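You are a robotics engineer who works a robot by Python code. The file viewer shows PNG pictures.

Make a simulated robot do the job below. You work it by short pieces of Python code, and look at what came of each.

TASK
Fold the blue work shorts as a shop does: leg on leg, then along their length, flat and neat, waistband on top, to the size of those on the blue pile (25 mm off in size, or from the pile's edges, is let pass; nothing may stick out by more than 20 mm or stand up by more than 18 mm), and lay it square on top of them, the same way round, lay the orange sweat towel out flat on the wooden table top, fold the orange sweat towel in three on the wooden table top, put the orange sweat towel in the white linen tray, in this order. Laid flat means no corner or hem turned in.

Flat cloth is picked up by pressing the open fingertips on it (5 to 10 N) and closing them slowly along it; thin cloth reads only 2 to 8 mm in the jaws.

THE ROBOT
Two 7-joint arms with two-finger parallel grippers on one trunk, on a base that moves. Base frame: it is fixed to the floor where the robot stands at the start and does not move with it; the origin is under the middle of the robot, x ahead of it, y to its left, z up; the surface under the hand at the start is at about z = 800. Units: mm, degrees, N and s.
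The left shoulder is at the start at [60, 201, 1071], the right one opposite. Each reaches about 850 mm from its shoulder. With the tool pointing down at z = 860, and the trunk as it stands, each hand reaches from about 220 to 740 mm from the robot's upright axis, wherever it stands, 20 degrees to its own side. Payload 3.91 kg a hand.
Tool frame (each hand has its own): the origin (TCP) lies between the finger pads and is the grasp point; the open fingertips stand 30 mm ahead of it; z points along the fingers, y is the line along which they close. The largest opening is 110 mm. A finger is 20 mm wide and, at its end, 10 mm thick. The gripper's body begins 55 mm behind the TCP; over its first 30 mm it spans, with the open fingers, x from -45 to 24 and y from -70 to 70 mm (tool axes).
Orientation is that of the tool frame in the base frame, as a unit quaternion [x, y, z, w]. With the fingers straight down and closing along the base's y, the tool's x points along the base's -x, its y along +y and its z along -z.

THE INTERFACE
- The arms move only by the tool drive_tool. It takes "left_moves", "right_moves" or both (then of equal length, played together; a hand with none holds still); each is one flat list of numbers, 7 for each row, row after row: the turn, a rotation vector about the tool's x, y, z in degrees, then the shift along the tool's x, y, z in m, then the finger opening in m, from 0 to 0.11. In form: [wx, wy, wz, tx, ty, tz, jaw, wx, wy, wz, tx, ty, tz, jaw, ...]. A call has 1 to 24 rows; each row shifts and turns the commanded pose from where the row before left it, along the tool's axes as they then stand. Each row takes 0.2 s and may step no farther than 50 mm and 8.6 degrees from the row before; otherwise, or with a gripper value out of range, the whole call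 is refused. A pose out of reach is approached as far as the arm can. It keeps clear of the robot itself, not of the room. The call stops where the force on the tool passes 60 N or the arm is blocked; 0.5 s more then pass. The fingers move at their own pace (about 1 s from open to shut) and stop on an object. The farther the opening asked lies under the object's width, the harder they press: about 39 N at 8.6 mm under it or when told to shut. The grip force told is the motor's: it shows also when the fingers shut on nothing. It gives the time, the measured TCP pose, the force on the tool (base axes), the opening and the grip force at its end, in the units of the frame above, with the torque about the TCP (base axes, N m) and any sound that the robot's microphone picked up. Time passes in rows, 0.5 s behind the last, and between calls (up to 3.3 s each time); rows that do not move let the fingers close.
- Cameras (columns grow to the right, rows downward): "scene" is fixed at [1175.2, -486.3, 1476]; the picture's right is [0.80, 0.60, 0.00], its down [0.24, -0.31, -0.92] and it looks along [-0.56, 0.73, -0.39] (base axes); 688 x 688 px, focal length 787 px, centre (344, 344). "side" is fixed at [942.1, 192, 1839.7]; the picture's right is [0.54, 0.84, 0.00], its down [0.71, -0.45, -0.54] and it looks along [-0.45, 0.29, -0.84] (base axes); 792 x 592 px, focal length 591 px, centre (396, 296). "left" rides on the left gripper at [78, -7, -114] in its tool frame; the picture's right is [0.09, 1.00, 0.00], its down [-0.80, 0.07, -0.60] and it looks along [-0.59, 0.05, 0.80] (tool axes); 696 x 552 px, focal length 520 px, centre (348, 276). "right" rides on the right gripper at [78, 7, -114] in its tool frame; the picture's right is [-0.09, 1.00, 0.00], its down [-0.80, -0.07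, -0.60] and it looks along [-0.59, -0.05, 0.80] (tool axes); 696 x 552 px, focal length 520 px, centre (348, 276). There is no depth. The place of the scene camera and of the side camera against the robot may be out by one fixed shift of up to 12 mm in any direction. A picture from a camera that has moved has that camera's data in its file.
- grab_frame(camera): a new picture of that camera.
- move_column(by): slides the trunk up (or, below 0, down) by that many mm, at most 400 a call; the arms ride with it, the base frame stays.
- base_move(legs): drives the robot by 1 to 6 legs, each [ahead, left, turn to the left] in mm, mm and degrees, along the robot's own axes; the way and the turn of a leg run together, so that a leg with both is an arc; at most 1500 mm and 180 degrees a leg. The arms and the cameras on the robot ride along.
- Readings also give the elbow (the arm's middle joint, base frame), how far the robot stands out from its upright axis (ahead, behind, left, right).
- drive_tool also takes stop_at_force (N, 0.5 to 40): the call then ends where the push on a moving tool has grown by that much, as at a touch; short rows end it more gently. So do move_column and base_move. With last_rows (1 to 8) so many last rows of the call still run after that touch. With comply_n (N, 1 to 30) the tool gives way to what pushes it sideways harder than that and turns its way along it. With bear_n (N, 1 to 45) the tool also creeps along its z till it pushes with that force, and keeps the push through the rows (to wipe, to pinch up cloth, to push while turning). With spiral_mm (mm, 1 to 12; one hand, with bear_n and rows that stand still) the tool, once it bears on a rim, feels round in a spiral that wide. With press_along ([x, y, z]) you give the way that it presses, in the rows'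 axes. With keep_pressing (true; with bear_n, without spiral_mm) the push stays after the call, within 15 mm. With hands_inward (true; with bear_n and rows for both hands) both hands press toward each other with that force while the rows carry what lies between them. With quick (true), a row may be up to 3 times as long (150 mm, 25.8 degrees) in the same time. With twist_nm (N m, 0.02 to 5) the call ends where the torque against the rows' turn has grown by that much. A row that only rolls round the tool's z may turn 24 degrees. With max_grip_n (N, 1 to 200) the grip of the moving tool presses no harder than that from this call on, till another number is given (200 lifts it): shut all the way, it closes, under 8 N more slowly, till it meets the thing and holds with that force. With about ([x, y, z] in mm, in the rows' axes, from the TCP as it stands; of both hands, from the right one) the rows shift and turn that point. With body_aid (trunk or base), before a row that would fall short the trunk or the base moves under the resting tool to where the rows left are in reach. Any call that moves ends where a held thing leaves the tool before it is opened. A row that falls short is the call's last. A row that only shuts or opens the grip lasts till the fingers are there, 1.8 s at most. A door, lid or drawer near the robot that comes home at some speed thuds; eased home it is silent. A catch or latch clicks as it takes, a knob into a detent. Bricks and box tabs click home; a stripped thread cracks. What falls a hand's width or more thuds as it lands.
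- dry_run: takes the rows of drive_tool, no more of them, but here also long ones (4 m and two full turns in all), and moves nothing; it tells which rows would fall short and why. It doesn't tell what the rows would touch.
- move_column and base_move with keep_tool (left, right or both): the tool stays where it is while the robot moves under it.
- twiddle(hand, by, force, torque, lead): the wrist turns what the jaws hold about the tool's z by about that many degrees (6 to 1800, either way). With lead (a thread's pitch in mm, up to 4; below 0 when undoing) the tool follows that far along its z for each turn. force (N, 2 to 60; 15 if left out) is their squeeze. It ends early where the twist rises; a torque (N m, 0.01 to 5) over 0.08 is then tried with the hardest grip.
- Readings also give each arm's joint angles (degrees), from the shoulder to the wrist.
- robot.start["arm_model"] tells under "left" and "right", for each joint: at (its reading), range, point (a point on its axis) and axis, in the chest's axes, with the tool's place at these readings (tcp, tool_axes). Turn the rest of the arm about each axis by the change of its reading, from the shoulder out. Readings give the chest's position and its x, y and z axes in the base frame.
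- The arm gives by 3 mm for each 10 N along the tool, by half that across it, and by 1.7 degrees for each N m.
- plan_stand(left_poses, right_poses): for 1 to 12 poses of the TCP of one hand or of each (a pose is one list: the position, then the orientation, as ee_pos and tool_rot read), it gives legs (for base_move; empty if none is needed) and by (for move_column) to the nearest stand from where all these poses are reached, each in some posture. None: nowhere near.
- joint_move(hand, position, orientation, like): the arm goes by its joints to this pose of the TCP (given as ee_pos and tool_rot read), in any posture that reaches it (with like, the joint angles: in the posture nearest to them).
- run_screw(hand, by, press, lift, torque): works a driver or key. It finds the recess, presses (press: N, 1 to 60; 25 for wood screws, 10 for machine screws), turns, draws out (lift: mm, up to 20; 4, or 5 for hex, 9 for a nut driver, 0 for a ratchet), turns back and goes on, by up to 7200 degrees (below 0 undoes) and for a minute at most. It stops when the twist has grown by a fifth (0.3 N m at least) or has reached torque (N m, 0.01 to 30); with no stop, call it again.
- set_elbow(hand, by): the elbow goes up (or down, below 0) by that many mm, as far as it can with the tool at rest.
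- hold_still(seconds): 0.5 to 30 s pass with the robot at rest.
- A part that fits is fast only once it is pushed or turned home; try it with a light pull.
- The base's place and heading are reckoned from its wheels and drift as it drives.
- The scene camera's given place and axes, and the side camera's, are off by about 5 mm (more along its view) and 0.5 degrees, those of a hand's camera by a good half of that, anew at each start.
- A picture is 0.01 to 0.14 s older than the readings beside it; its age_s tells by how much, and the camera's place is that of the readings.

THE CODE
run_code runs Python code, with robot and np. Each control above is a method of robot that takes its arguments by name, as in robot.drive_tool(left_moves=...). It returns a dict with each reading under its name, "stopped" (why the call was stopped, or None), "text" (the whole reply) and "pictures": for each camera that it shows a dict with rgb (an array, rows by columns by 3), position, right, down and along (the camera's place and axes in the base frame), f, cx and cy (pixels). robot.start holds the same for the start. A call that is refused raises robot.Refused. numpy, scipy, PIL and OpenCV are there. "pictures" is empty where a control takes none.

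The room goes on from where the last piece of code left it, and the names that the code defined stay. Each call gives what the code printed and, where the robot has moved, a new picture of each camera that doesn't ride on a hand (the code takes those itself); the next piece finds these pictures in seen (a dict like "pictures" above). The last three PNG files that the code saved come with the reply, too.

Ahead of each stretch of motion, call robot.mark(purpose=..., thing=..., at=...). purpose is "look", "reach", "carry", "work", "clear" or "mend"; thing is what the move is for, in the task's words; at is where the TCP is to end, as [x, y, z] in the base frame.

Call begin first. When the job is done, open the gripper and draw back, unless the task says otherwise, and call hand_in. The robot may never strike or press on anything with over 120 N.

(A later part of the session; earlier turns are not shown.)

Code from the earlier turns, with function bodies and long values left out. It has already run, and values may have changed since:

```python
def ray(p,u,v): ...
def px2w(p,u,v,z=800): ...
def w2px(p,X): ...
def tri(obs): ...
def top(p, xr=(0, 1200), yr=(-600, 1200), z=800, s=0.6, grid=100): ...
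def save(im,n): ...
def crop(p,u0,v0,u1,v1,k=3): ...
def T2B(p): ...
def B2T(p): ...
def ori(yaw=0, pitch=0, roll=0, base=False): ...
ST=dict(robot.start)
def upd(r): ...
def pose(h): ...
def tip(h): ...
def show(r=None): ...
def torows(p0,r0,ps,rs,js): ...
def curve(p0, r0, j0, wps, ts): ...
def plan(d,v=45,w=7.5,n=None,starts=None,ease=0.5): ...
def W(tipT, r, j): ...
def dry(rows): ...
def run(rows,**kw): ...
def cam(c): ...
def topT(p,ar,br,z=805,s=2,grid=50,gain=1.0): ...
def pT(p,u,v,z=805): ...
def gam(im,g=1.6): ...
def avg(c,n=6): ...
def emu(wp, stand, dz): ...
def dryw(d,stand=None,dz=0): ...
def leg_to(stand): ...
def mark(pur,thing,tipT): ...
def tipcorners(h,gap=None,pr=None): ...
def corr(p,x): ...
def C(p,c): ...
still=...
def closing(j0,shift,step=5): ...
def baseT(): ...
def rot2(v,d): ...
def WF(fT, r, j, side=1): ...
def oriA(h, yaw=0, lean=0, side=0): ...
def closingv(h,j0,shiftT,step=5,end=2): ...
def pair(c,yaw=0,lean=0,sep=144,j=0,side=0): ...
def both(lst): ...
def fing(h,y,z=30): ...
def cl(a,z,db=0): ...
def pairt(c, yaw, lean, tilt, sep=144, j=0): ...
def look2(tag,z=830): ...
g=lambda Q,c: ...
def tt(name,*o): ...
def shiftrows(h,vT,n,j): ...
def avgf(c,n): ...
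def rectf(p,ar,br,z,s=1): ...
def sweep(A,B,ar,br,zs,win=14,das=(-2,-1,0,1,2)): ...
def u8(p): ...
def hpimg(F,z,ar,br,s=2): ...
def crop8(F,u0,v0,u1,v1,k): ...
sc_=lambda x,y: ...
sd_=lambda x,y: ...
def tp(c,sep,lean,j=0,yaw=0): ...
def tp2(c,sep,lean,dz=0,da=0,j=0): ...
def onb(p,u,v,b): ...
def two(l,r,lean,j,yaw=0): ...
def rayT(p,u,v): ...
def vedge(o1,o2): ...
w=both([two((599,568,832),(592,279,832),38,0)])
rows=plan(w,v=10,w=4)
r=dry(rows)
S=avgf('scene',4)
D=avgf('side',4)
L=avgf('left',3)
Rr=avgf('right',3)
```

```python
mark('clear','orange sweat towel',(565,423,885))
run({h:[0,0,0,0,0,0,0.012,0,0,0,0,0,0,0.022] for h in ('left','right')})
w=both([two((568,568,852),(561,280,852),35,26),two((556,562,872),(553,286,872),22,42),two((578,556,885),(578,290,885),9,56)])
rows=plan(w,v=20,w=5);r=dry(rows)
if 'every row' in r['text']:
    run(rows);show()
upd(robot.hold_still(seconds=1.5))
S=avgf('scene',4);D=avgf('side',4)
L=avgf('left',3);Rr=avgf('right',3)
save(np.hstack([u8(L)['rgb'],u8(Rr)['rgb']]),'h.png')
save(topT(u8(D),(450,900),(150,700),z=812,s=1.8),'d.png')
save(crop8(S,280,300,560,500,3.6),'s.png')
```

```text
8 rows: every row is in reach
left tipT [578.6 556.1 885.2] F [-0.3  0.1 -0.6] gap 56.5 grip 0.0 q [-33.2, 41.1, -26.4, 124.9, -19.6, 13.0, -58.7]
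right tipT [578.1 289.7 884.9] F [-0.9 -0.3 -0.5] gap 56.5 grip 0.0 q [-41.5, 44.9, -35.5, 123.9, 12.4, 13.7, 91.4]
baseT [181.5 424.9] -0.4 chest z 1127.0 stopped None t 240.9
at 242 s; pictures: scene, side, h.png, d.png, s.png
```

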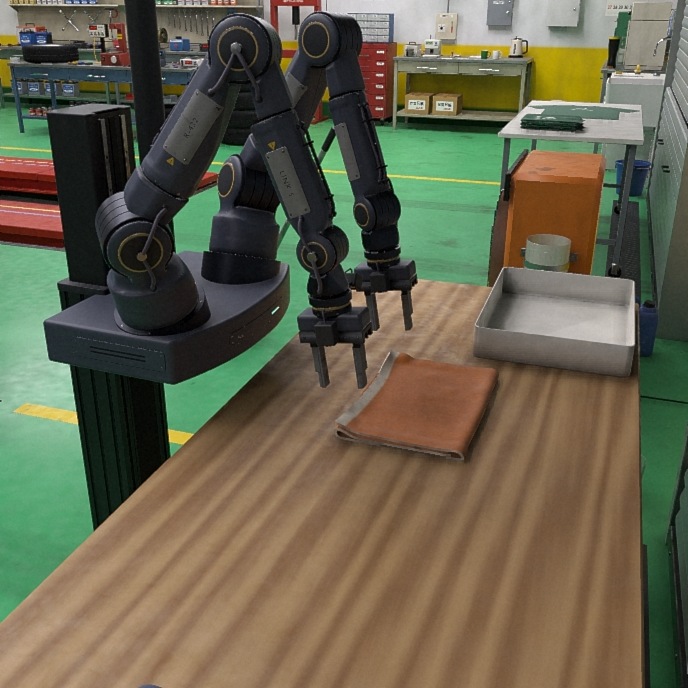

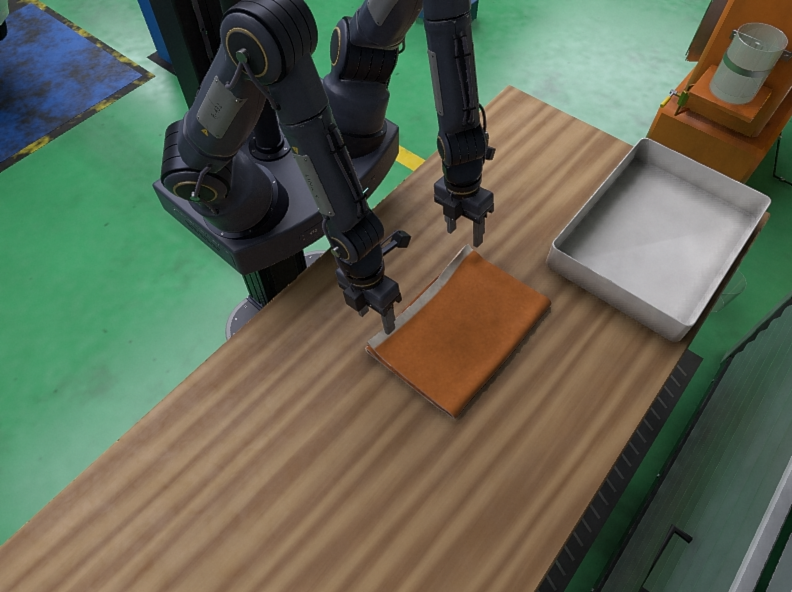

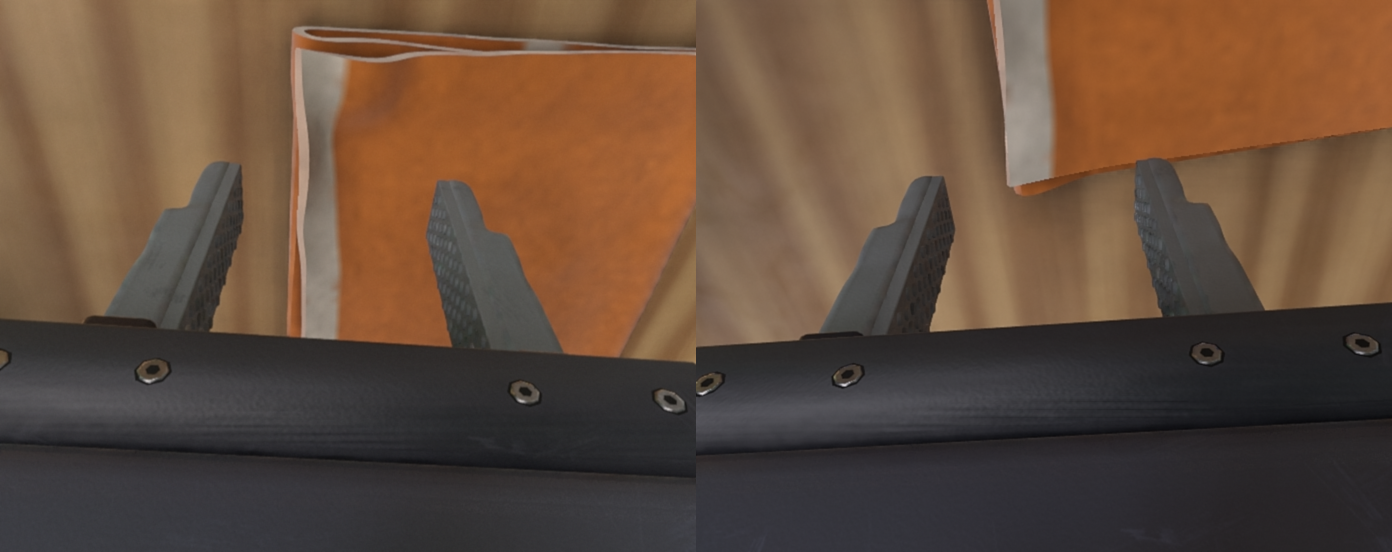

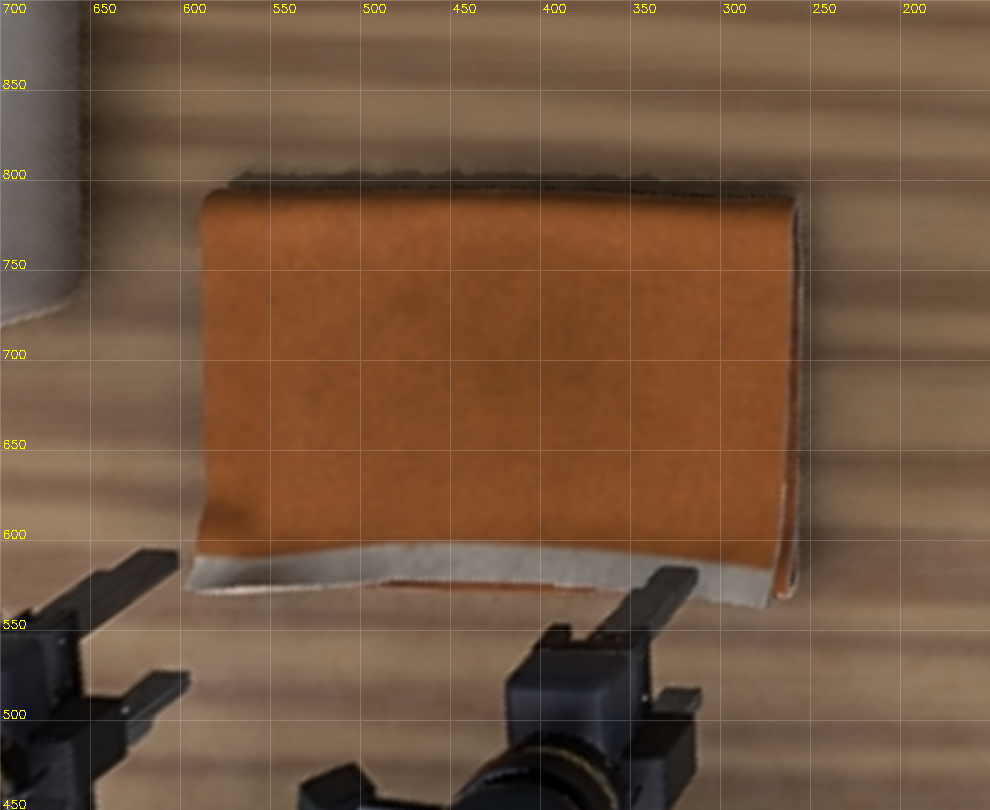

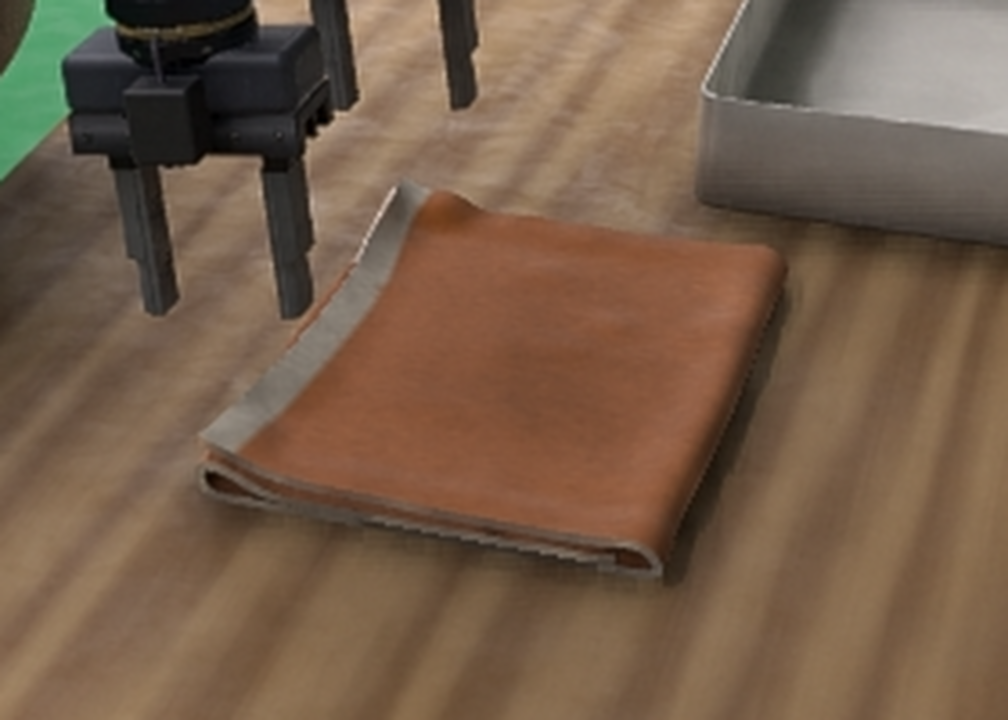

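```python
S=avgf('scene',10);D=avgf('side',10)
save(np.hstack([crop8(S,325,405,385,455,10),crop8(S,375,340,435,390,10)]),'s.png')
save(np.hstack([crop8(D,355,325,405,375,12),crop8(D,445,232,495,282,12)]),'d.png')
save(np.hstack([crop8(L,270,10,470,210,3.5),crop8(Rr,270,50,470,250,3.5)]),'h.png')
```

```text
at 242 s; pictures: s.png, d.png, h.png
```

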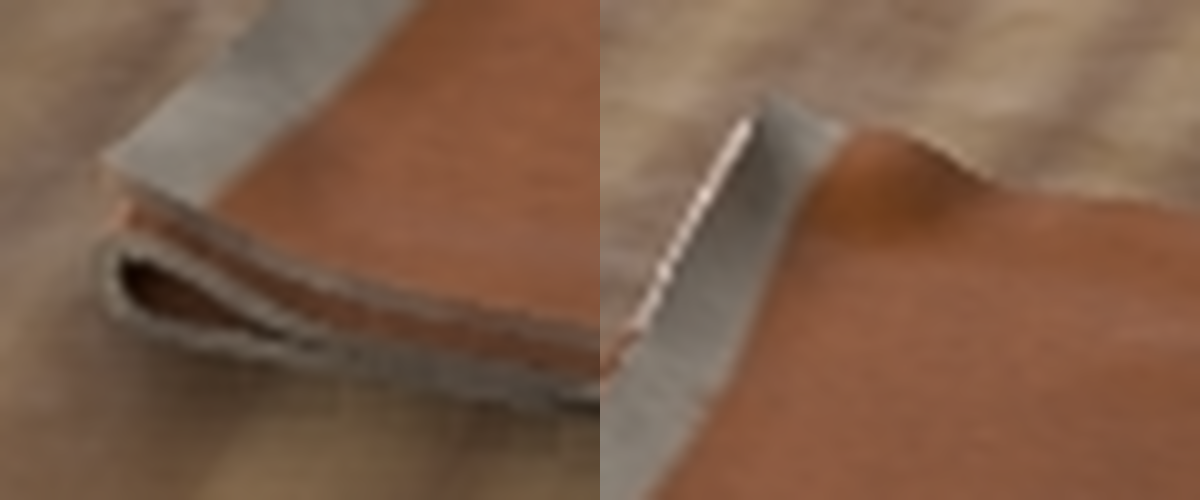

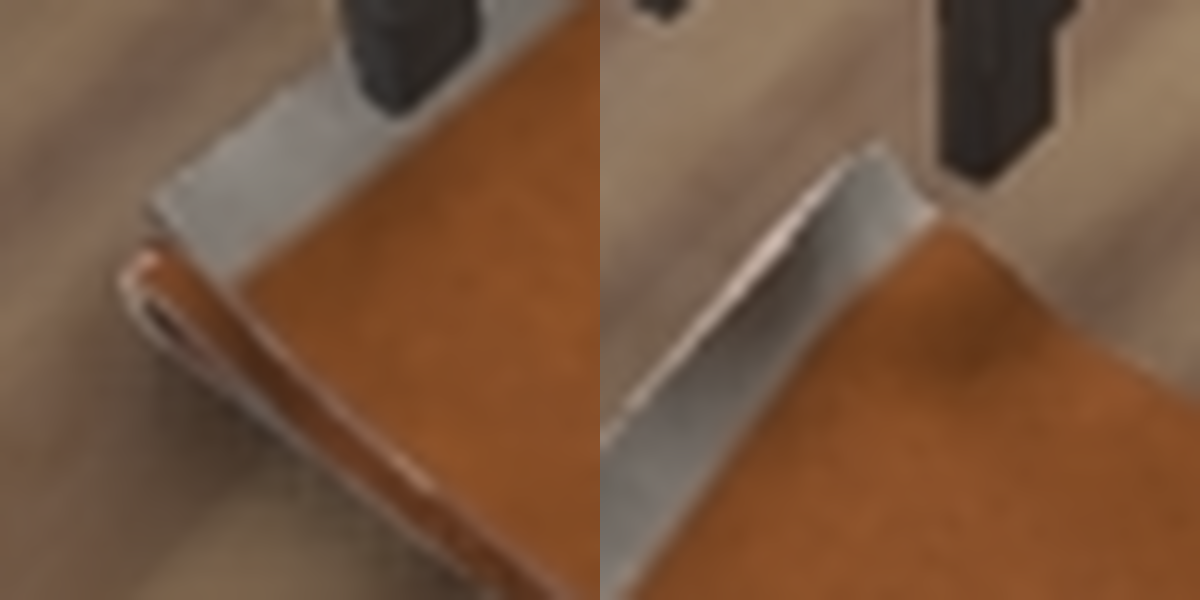

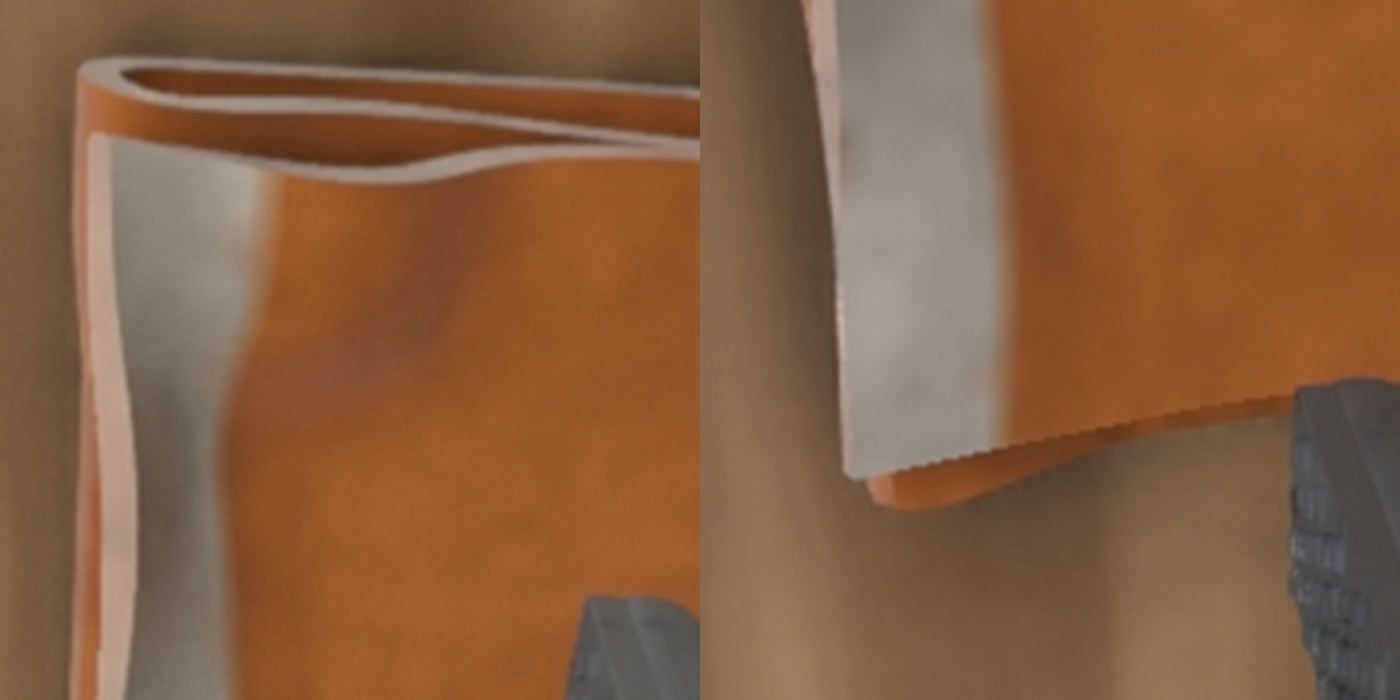

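```python
tt('R hem',(S,335.1,420.3),(D,367.2,340.9))
tt('R hem+hand',(S,335.1,420.3),(D,367.2,340.9),(Rr,312.5,185))
tt('L hem',(S,391.2,349.3),(D,467.6,243.4))
tt('L hem+hand',(S,391.2,349.3),(D,467.6,243.4),(L,299,48.3))
tt('L stripe end',(S,399,352.2),(D,472.8,249.3))
tt('R fold top',(S,337,428.3),(D,366.5,347))
tt('R fold bottom',(S,338,436.2),(D,367.5,352.5))
print('L fold',pT(L,291,35,810),pT(L,290,200,810),pT(L,287,335,810))
print('R fold',pT(Rr,318,190,810),pT(Rr,309,110,812),pT(Rr,291,2,810))
print('L side',pT(L,320,29,803),pT(L,460,36,803),pT(L,690,48,803))
print('L hem',pT(L,299,48,830),pT(L,306,140,830),pT(L,300,240,825))
print('R hem',pT(Rr,312,185,824),pT(Rr,309,100,824),pT(Rr,301,2,824))
```

```text
R hem [569.1 269.7 828.9] [[-0.1, 0.0], [0.1, 0.0]]
R hem+hand [569.7 268.6 830.1] [[0.0, -0.2], [-0.1, 0.3], [-0.6, -0.7]]
L hem [577.2 586.9 827.3] [[0.8, 0.3], [-0.6, -0.4]]
L hem+hand [574.8 586.5 826.9] [[-0.4, 0.4], [-1.6, -0.7], [12.7, -4.0]]
L stripe end [594.6 582.4 825.4] [[0.7, 0.3], [-0.5, -0.4]]
R fold top [574.  262.6 818.7] [[-0.6, -0.2], [0.5, 0.3]]
R fold bottom [577.8 259.4 805.8] [[-0.1, 0.0], [0.1, 0.1]]
L fold [568.8 585.4 810. ] [570.1 514.6 810. ] [570.4 429.2 810. ]
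R fold [572.9 255.5 810. ] [573.5 293.5 812. ] [572.3 333.8 810. ]
L side [580.6 586.7 803. ] [638.7 587.3 803. ] [747.9 588.3 803. ]
L hem [570.1 585.8 830. ] [574.  552.1 830. ] [573.8 502.4 825. ]
R hem [569.9 265.3 824. ] [573.4 301.3 824. ] [575.2 335.4 824. ]
at 242 s; pictures: none, as the robot has not moved
```

```python
pl,pr=556,290
dryw(both([two((584,pl,815),(587,pr,815),9,56),two((584,pl,803),(587,pr,803),9,56),two((604,pl,807),(607,pr,807),22,0),two((640,pl,900),(643,pr,900),22,0),two((710,pl,985),(713,pr,985),14,0),two((770,pl+40,1110),(773,pr+40,1110),6,0)]))
TB=872
for st in [(320,690,0),(320,720,0),(300,700,8)]:
    print(st)
    dryw(both([two((a,TB+133,z),(a,TB-133,z),ln,0) for a,z,ln in [(920,1110,6),(1000,1040,10),(985,1000,12),(930,950,14),(860,880,14),(805,825,14),(800,890,8)]]),stand=st)
```

```text
every row is in reach
(320, 690, 0)
every row is in reach
(320, 720, 0)
every row is in reach
(300, 700, 8)
every row is in reach
at 242 s; pictures: scene, side
```

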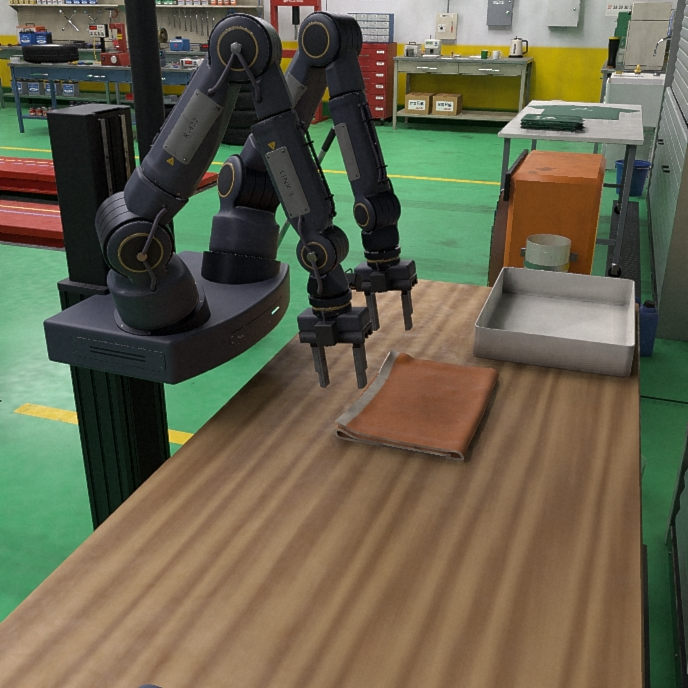

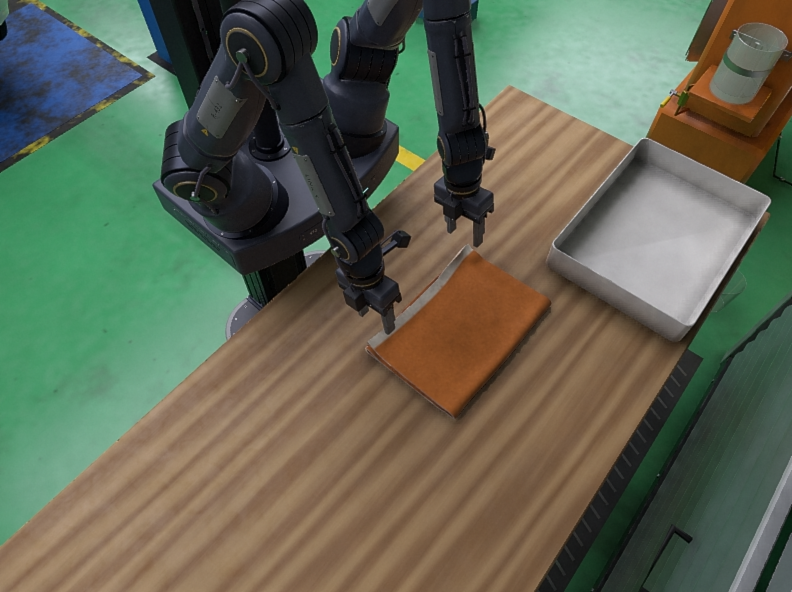

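```python
mark('reach','orange sweat towel',(604,423,807))
run(plan(both([two((583,pl,840),(586,pr,840),9,56),two((583,pl,813),(586,pr,813),9,56)]),v=20,w=4))
r=run({h:still(0.056,6) for h in ('left','right')},bear_n=6.5)
show()
L=avgf('left',2);Rr=avgf('right',2);S=avgf('scene',3)
save(np.hstack([u8(L)['rgb'],u8(Rr)['rgb']]),'h.png')
save(crop8(S,300,320,480,480,5),'s.png')
```

```text
left tipT [583.7 556.2 806.2] F [-0.5  0.9  3.7] gap 56.5 grip 0.0 q [-28.9, 57.2, -26.1, 121.1, -19.5, 0.6, -56.9]
right tipT [586.7 289.7 806.3] F [-2.7 -0.4  6. ] gap 56.5 grip 0.1 q [-29.8, 57.7, -26.3, 120.1, 14.4, 1.1, 88.8]
baseT [181.5 424.9] -0.4 chest z 1127.2 stopped None t 245.0
at 245 s; pictures: scene, side, h.png, s.png
```

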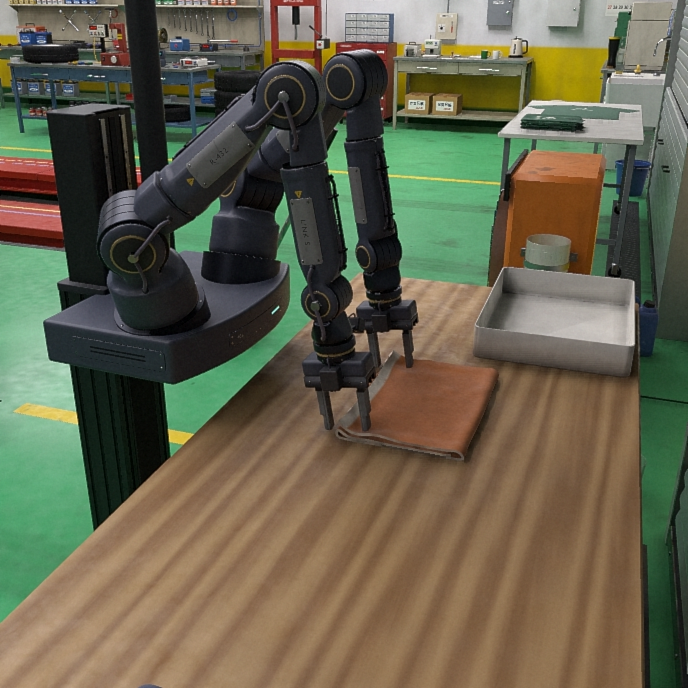

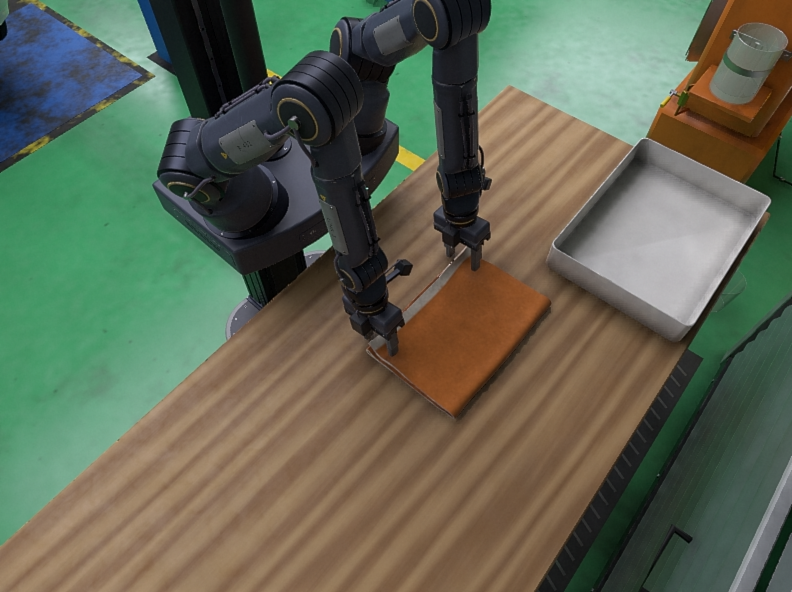

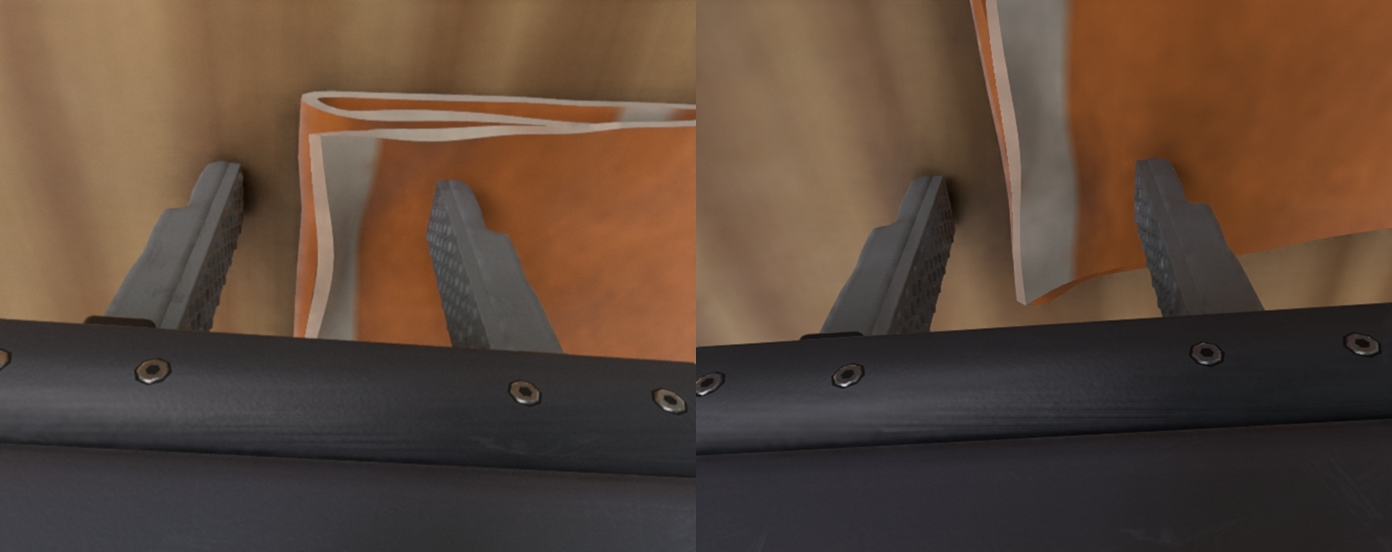

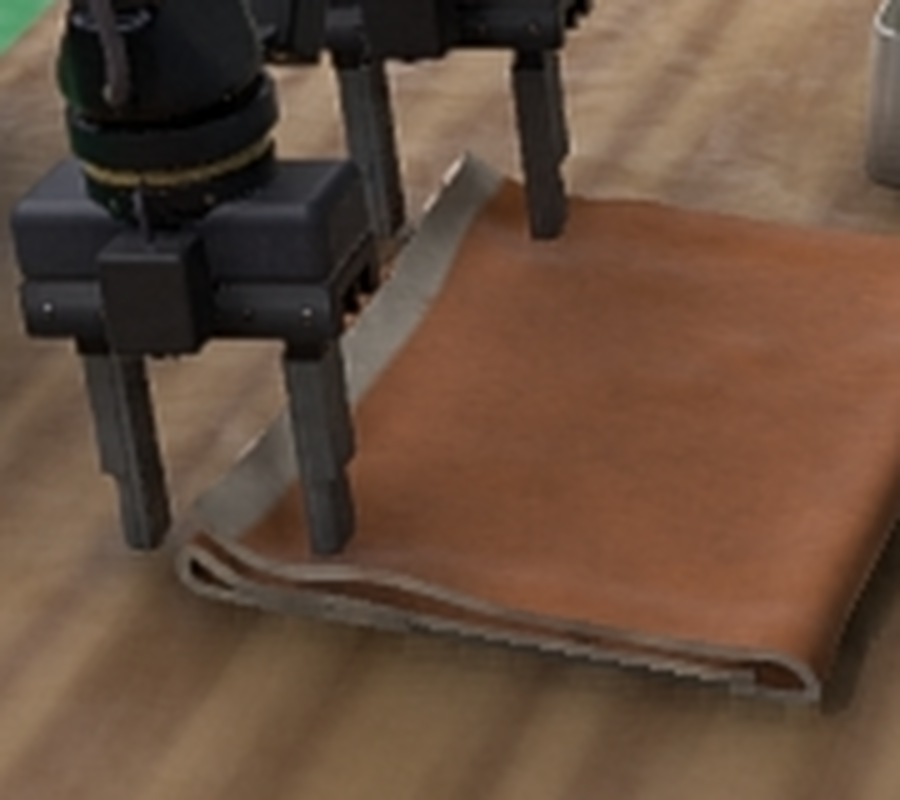

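```python
def scoop(h,b):
    p0,r0=pose(h);f0=B2T(p0+r0.apply([0,56.5/2,30]))
    ps=[];rs=[];js=[]
    for j in (50,44,38,32,26,21,16,12):
        ln=min(22,np.degrees(np.arcsin(10.4/(j+10))))
        f=f0+[-3*(56-j)/44,0,0]
        p,r,jj=WF(f,oriA('left',0,ln),j,side=1);ps.append(p);rs.append(r);js.append(jj)
    return torows(p0,r0,ps,rs,js)+still(0.006,1)+still(0,3)
rows={'left':scoop('left',pl),'right':scoop('right',pr)}
print(np.round(np.array(rows['left']).reshape(-1,7),4))
r=dry(rows)
if 'every row' in r['text']:
    run(rows,bear_n=6);show()
L=avgf('left',2);Rr=avgf('right',2);S=avgf('scene',3)
save(np.hstack([u8(L)['rgb'],u8(Rr)['rgb']]),'h.png')
save(crop8(S,300,320,480,480,5),'s.png')
```

```text
[[-9.1540e-01 -1.6390e-01 -1.3110e-01  0.0000e+00  2.4000e-03  3.0000e-04
   5.0000e-02]
 [-1.1224e+00 -0.0000e+00 -0.0000e+00 -0.0000e+00  2.0000e-03  4.0000e-04
   4.4000e-02]
 [-1.4092e+00  0.0000e+00  0.0000e+00  0.0000e+00  1.9000e-03  4.0000e-04
   3.8000e-02]
 [-1.8233e+00  0.0000e+00 -0.0000e+00  0.0000e+00  1.7000e-03  4.0000e-04
   3.2000e-02]
 [-2.4548e+00 -0.0000e+00  0.0000e+00 -0.0000e+00  1.3000e-03  5.0000e-04
   2.6000e-02]
 [-2.8105e+00  0.0000e+00 -0.0000e+00  0.0000e+00  7.0000e-04  5.0000e-04
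   2.1000e-02]
 [-2.3980e+00  0.0000e+00 -0.0000e+00  0.0000e+00  9.0000e-04  2.0000e-04
   1.6000e-02]
 [ 0.0000e+00  0.0000e+00  0.0000e+00 -0.0000e+00  1.7000e-03 -1.0000e-04
   1.2000e-02]
 [ 0.0000e+00  0.0000e+00  0.0000e+00  0.0000e+00  0.0000e+00  0.0000e+00
   6.0000e-03]
 [ 0.0000e+00  0.0000e+00  0.0000e+00  0.0000e+00  0.0000e+00  0.0000e+00
   0.0000e+00]
 [ 0.0000e+00  0.0000e+00  0.0000e+00  0.0000e+00  0.0000e+00  0.0000e+00
   0.0000e+00]
 [ 0.0000e+00  0.0000e+00  0.0000e+00  0.0000e+00  0.0000e+00  0.0000e+00
   0.0000e+00]]
12 rows: every row is in reach
left tipT [603.9 555.3 810.3] F [-0.2  0.2  8.2] gap 7.7 grip 32.7 q [-38.3, 63.5, -35.2, 126.4, -13.5, -19.6, -55.3]
right tipT [606.9 291.2 811.1] F [-0.8  1.6  7.4] gap 7.7 grip 32.4 q [-28.7, 58.5, -23.6, 125.1, 15.1, -18.2, 89.3]
baseT [181.6 425. ] -0.4 chest z 1127.0 stopped None t 248.1
at 248 s; pictures: scene, side, h.png, s.png
```

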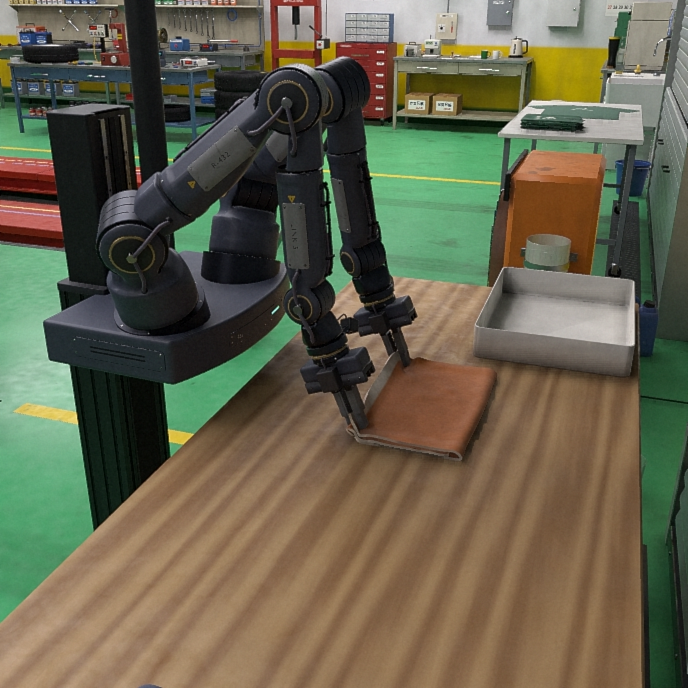

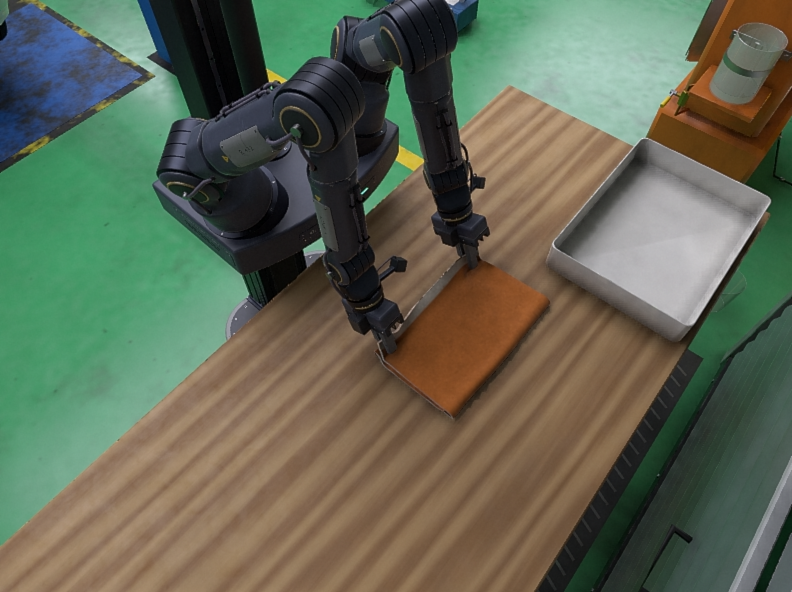

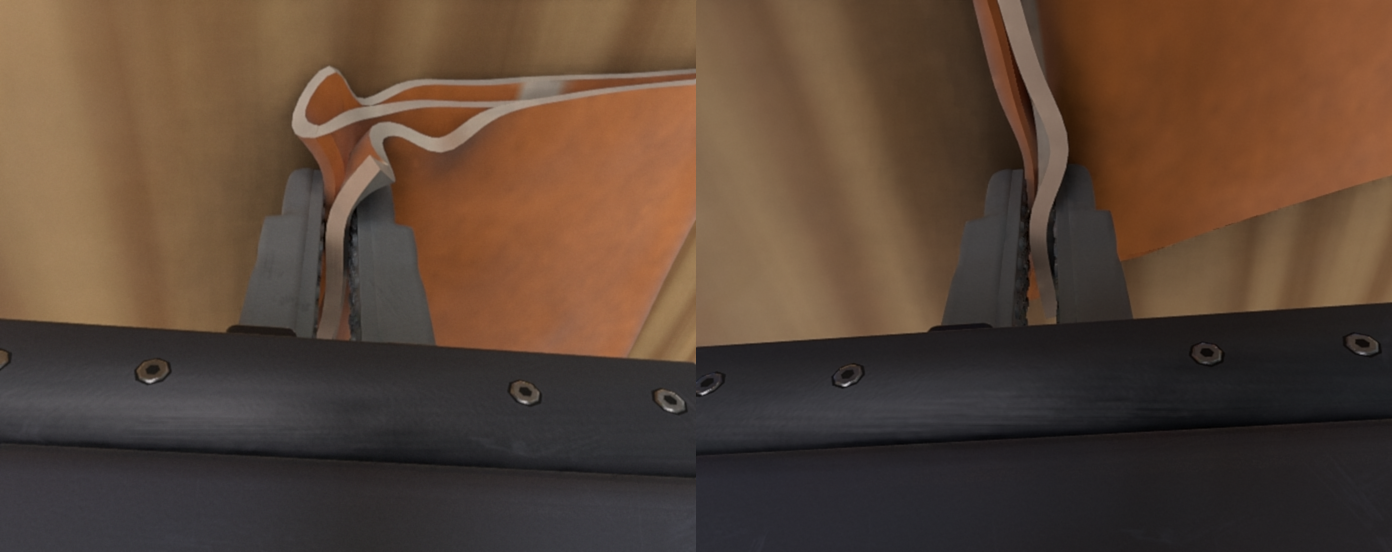

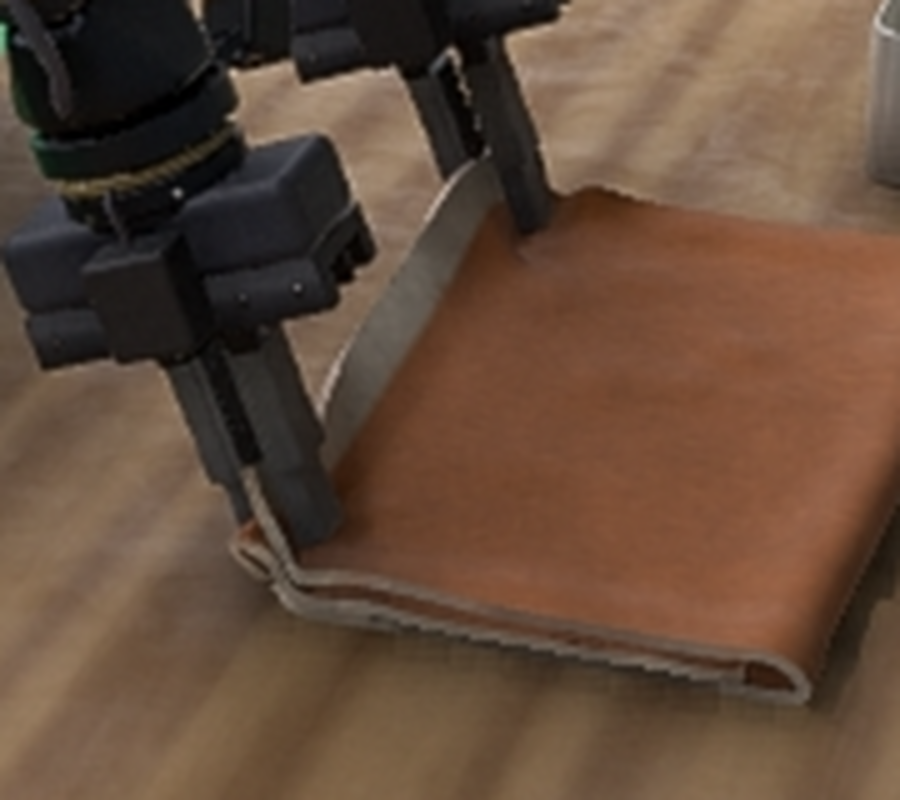

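```python
pl,pr=556,290.5
mark('carry','orange sweat towel',(800,872,820))
w=both([two((618,pl,860),(621,pr,860),24,0),two((655,pl,925),(658,pr,925),22,0)])
rows=plan(w,v=22,w=5);r=dry(rows)
if 'every row' in r['text']:
    run(rows);show()
L=avgf('left',2);Rr=avgf('right',2);S=avgf('scene',3)
save(np.hstack([u8(L)['rgb'],u8(Rr)['rgb']]),'h.png')
save(crop8(S,300,260,520,480,4),'s.png')
```

```text
7 rows: every row is in reach
left tipT [654.6 556.2 922.4] F [-0.4 -1.2 -1. ] gap 6.8 grip 29.7 q [-39.5, 41.2, -34.2, 119.5, -19.6, 8.0, -58.8]
right tipT [657.4 289.2 922.1] F [-1.1  1.6 -0.8] gap 6.8 grip 30.7 q [-44.7, 44.6, -40.6, 118.2, 18.4, 8.7, 85.2]
baseT [181.5 424.9] -0.4 chest z 1127.0 stopped None t 249.8
at 250 s; pictures: scene, side, h.png, s.png
```

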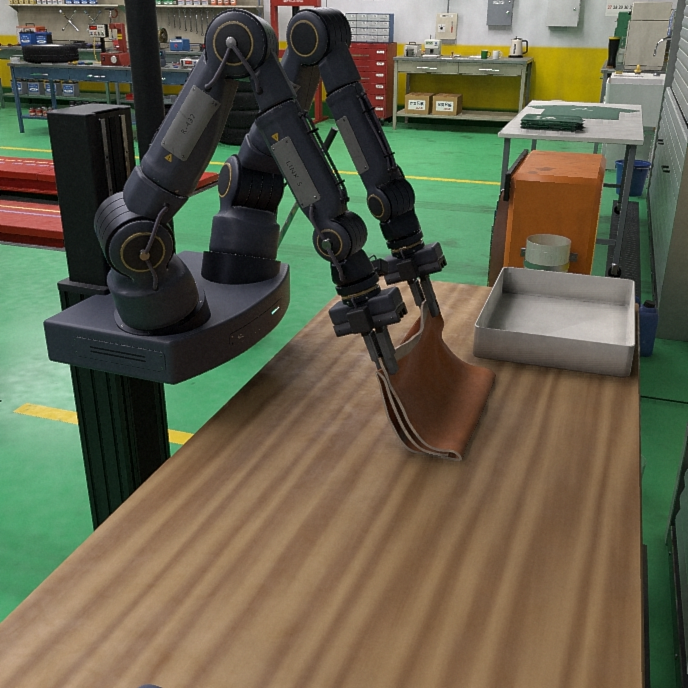

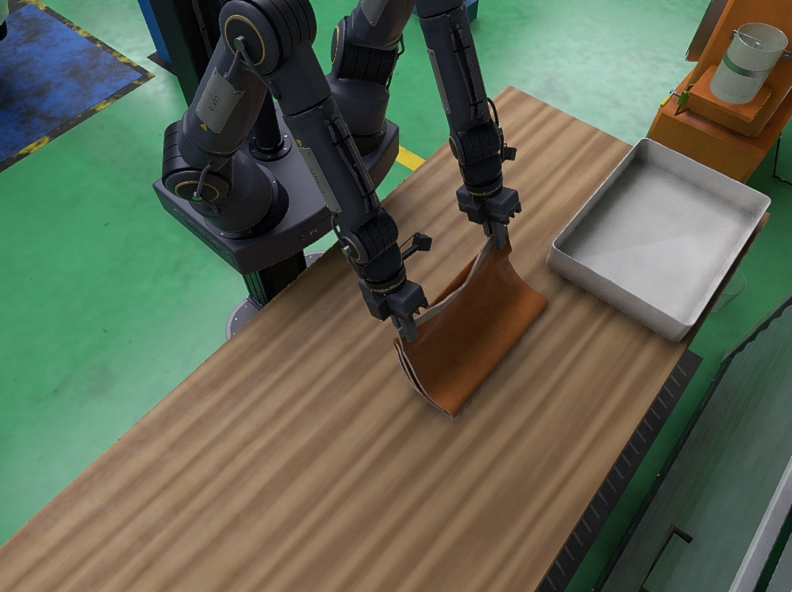

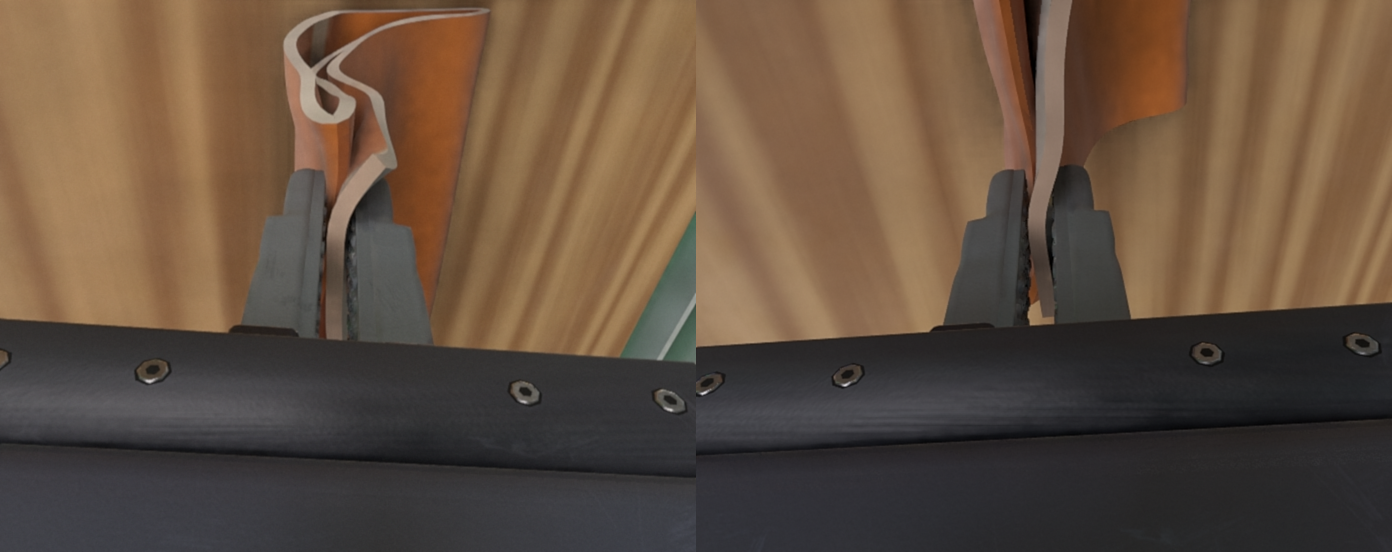

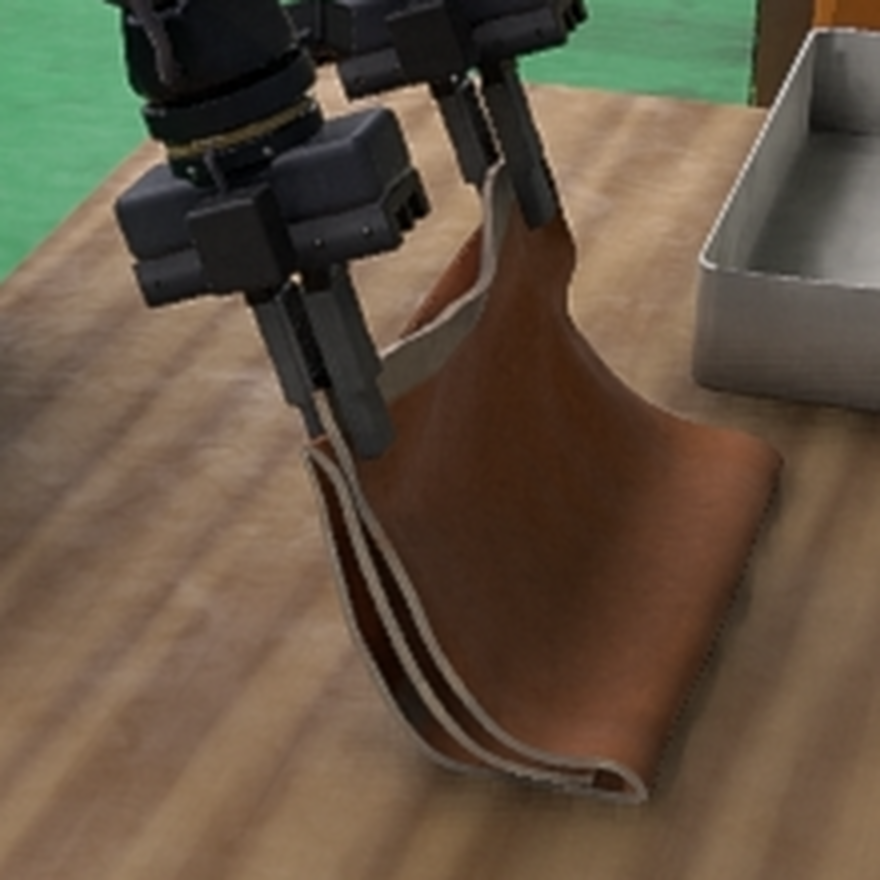

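```python
w=both([two((a,pl+db,z),(a+2,pr+db,z),ln,0) for a,db,z,ln in [(715,0,985,19),(770,8,1055,15),(812,62,1108,12),(845,172,1118,10)]])
rows=plan(w,v=30,w=5);r=dry(rows)
if 'every row' in r['text']:
    run(rows);show()
L=avgf('left',1);Rr=avgf('right',1);S=avgf('scene',2)
save(np.hstack([u8(L)['rgb'],u8(Rr)['rgb']]),'h.png')
save(crop8(S,420,120,688,400,3),'s.png')
print(leg_to((320,700,0)))
```

```text
16 rows: every row is in reach
left tipT [ 845.5  729.6 1116.6] F [-0.3 -0.5 -0.9] gap 6.6 grip 29.4 q [-3.5, 46.7, -17.0, 41.5, -6.0, 80.1, -97.9]
right tipT [ 848.   463.9 1118.3] F [-0.7  0.2 -0.5] gap 6.8 grip 30.0 q [-30.4, 77.3, -42.1, 4.1, 18.7, 98.4, 111.8]
baseT [181.5 424.9] -0.4 chest z 1126.1 stopped None t 254.4
[137.530708616693, 275.55113406569984, 0.3999999999999986]
at 256 s; pictures: scene, side, h.png, s.png
```

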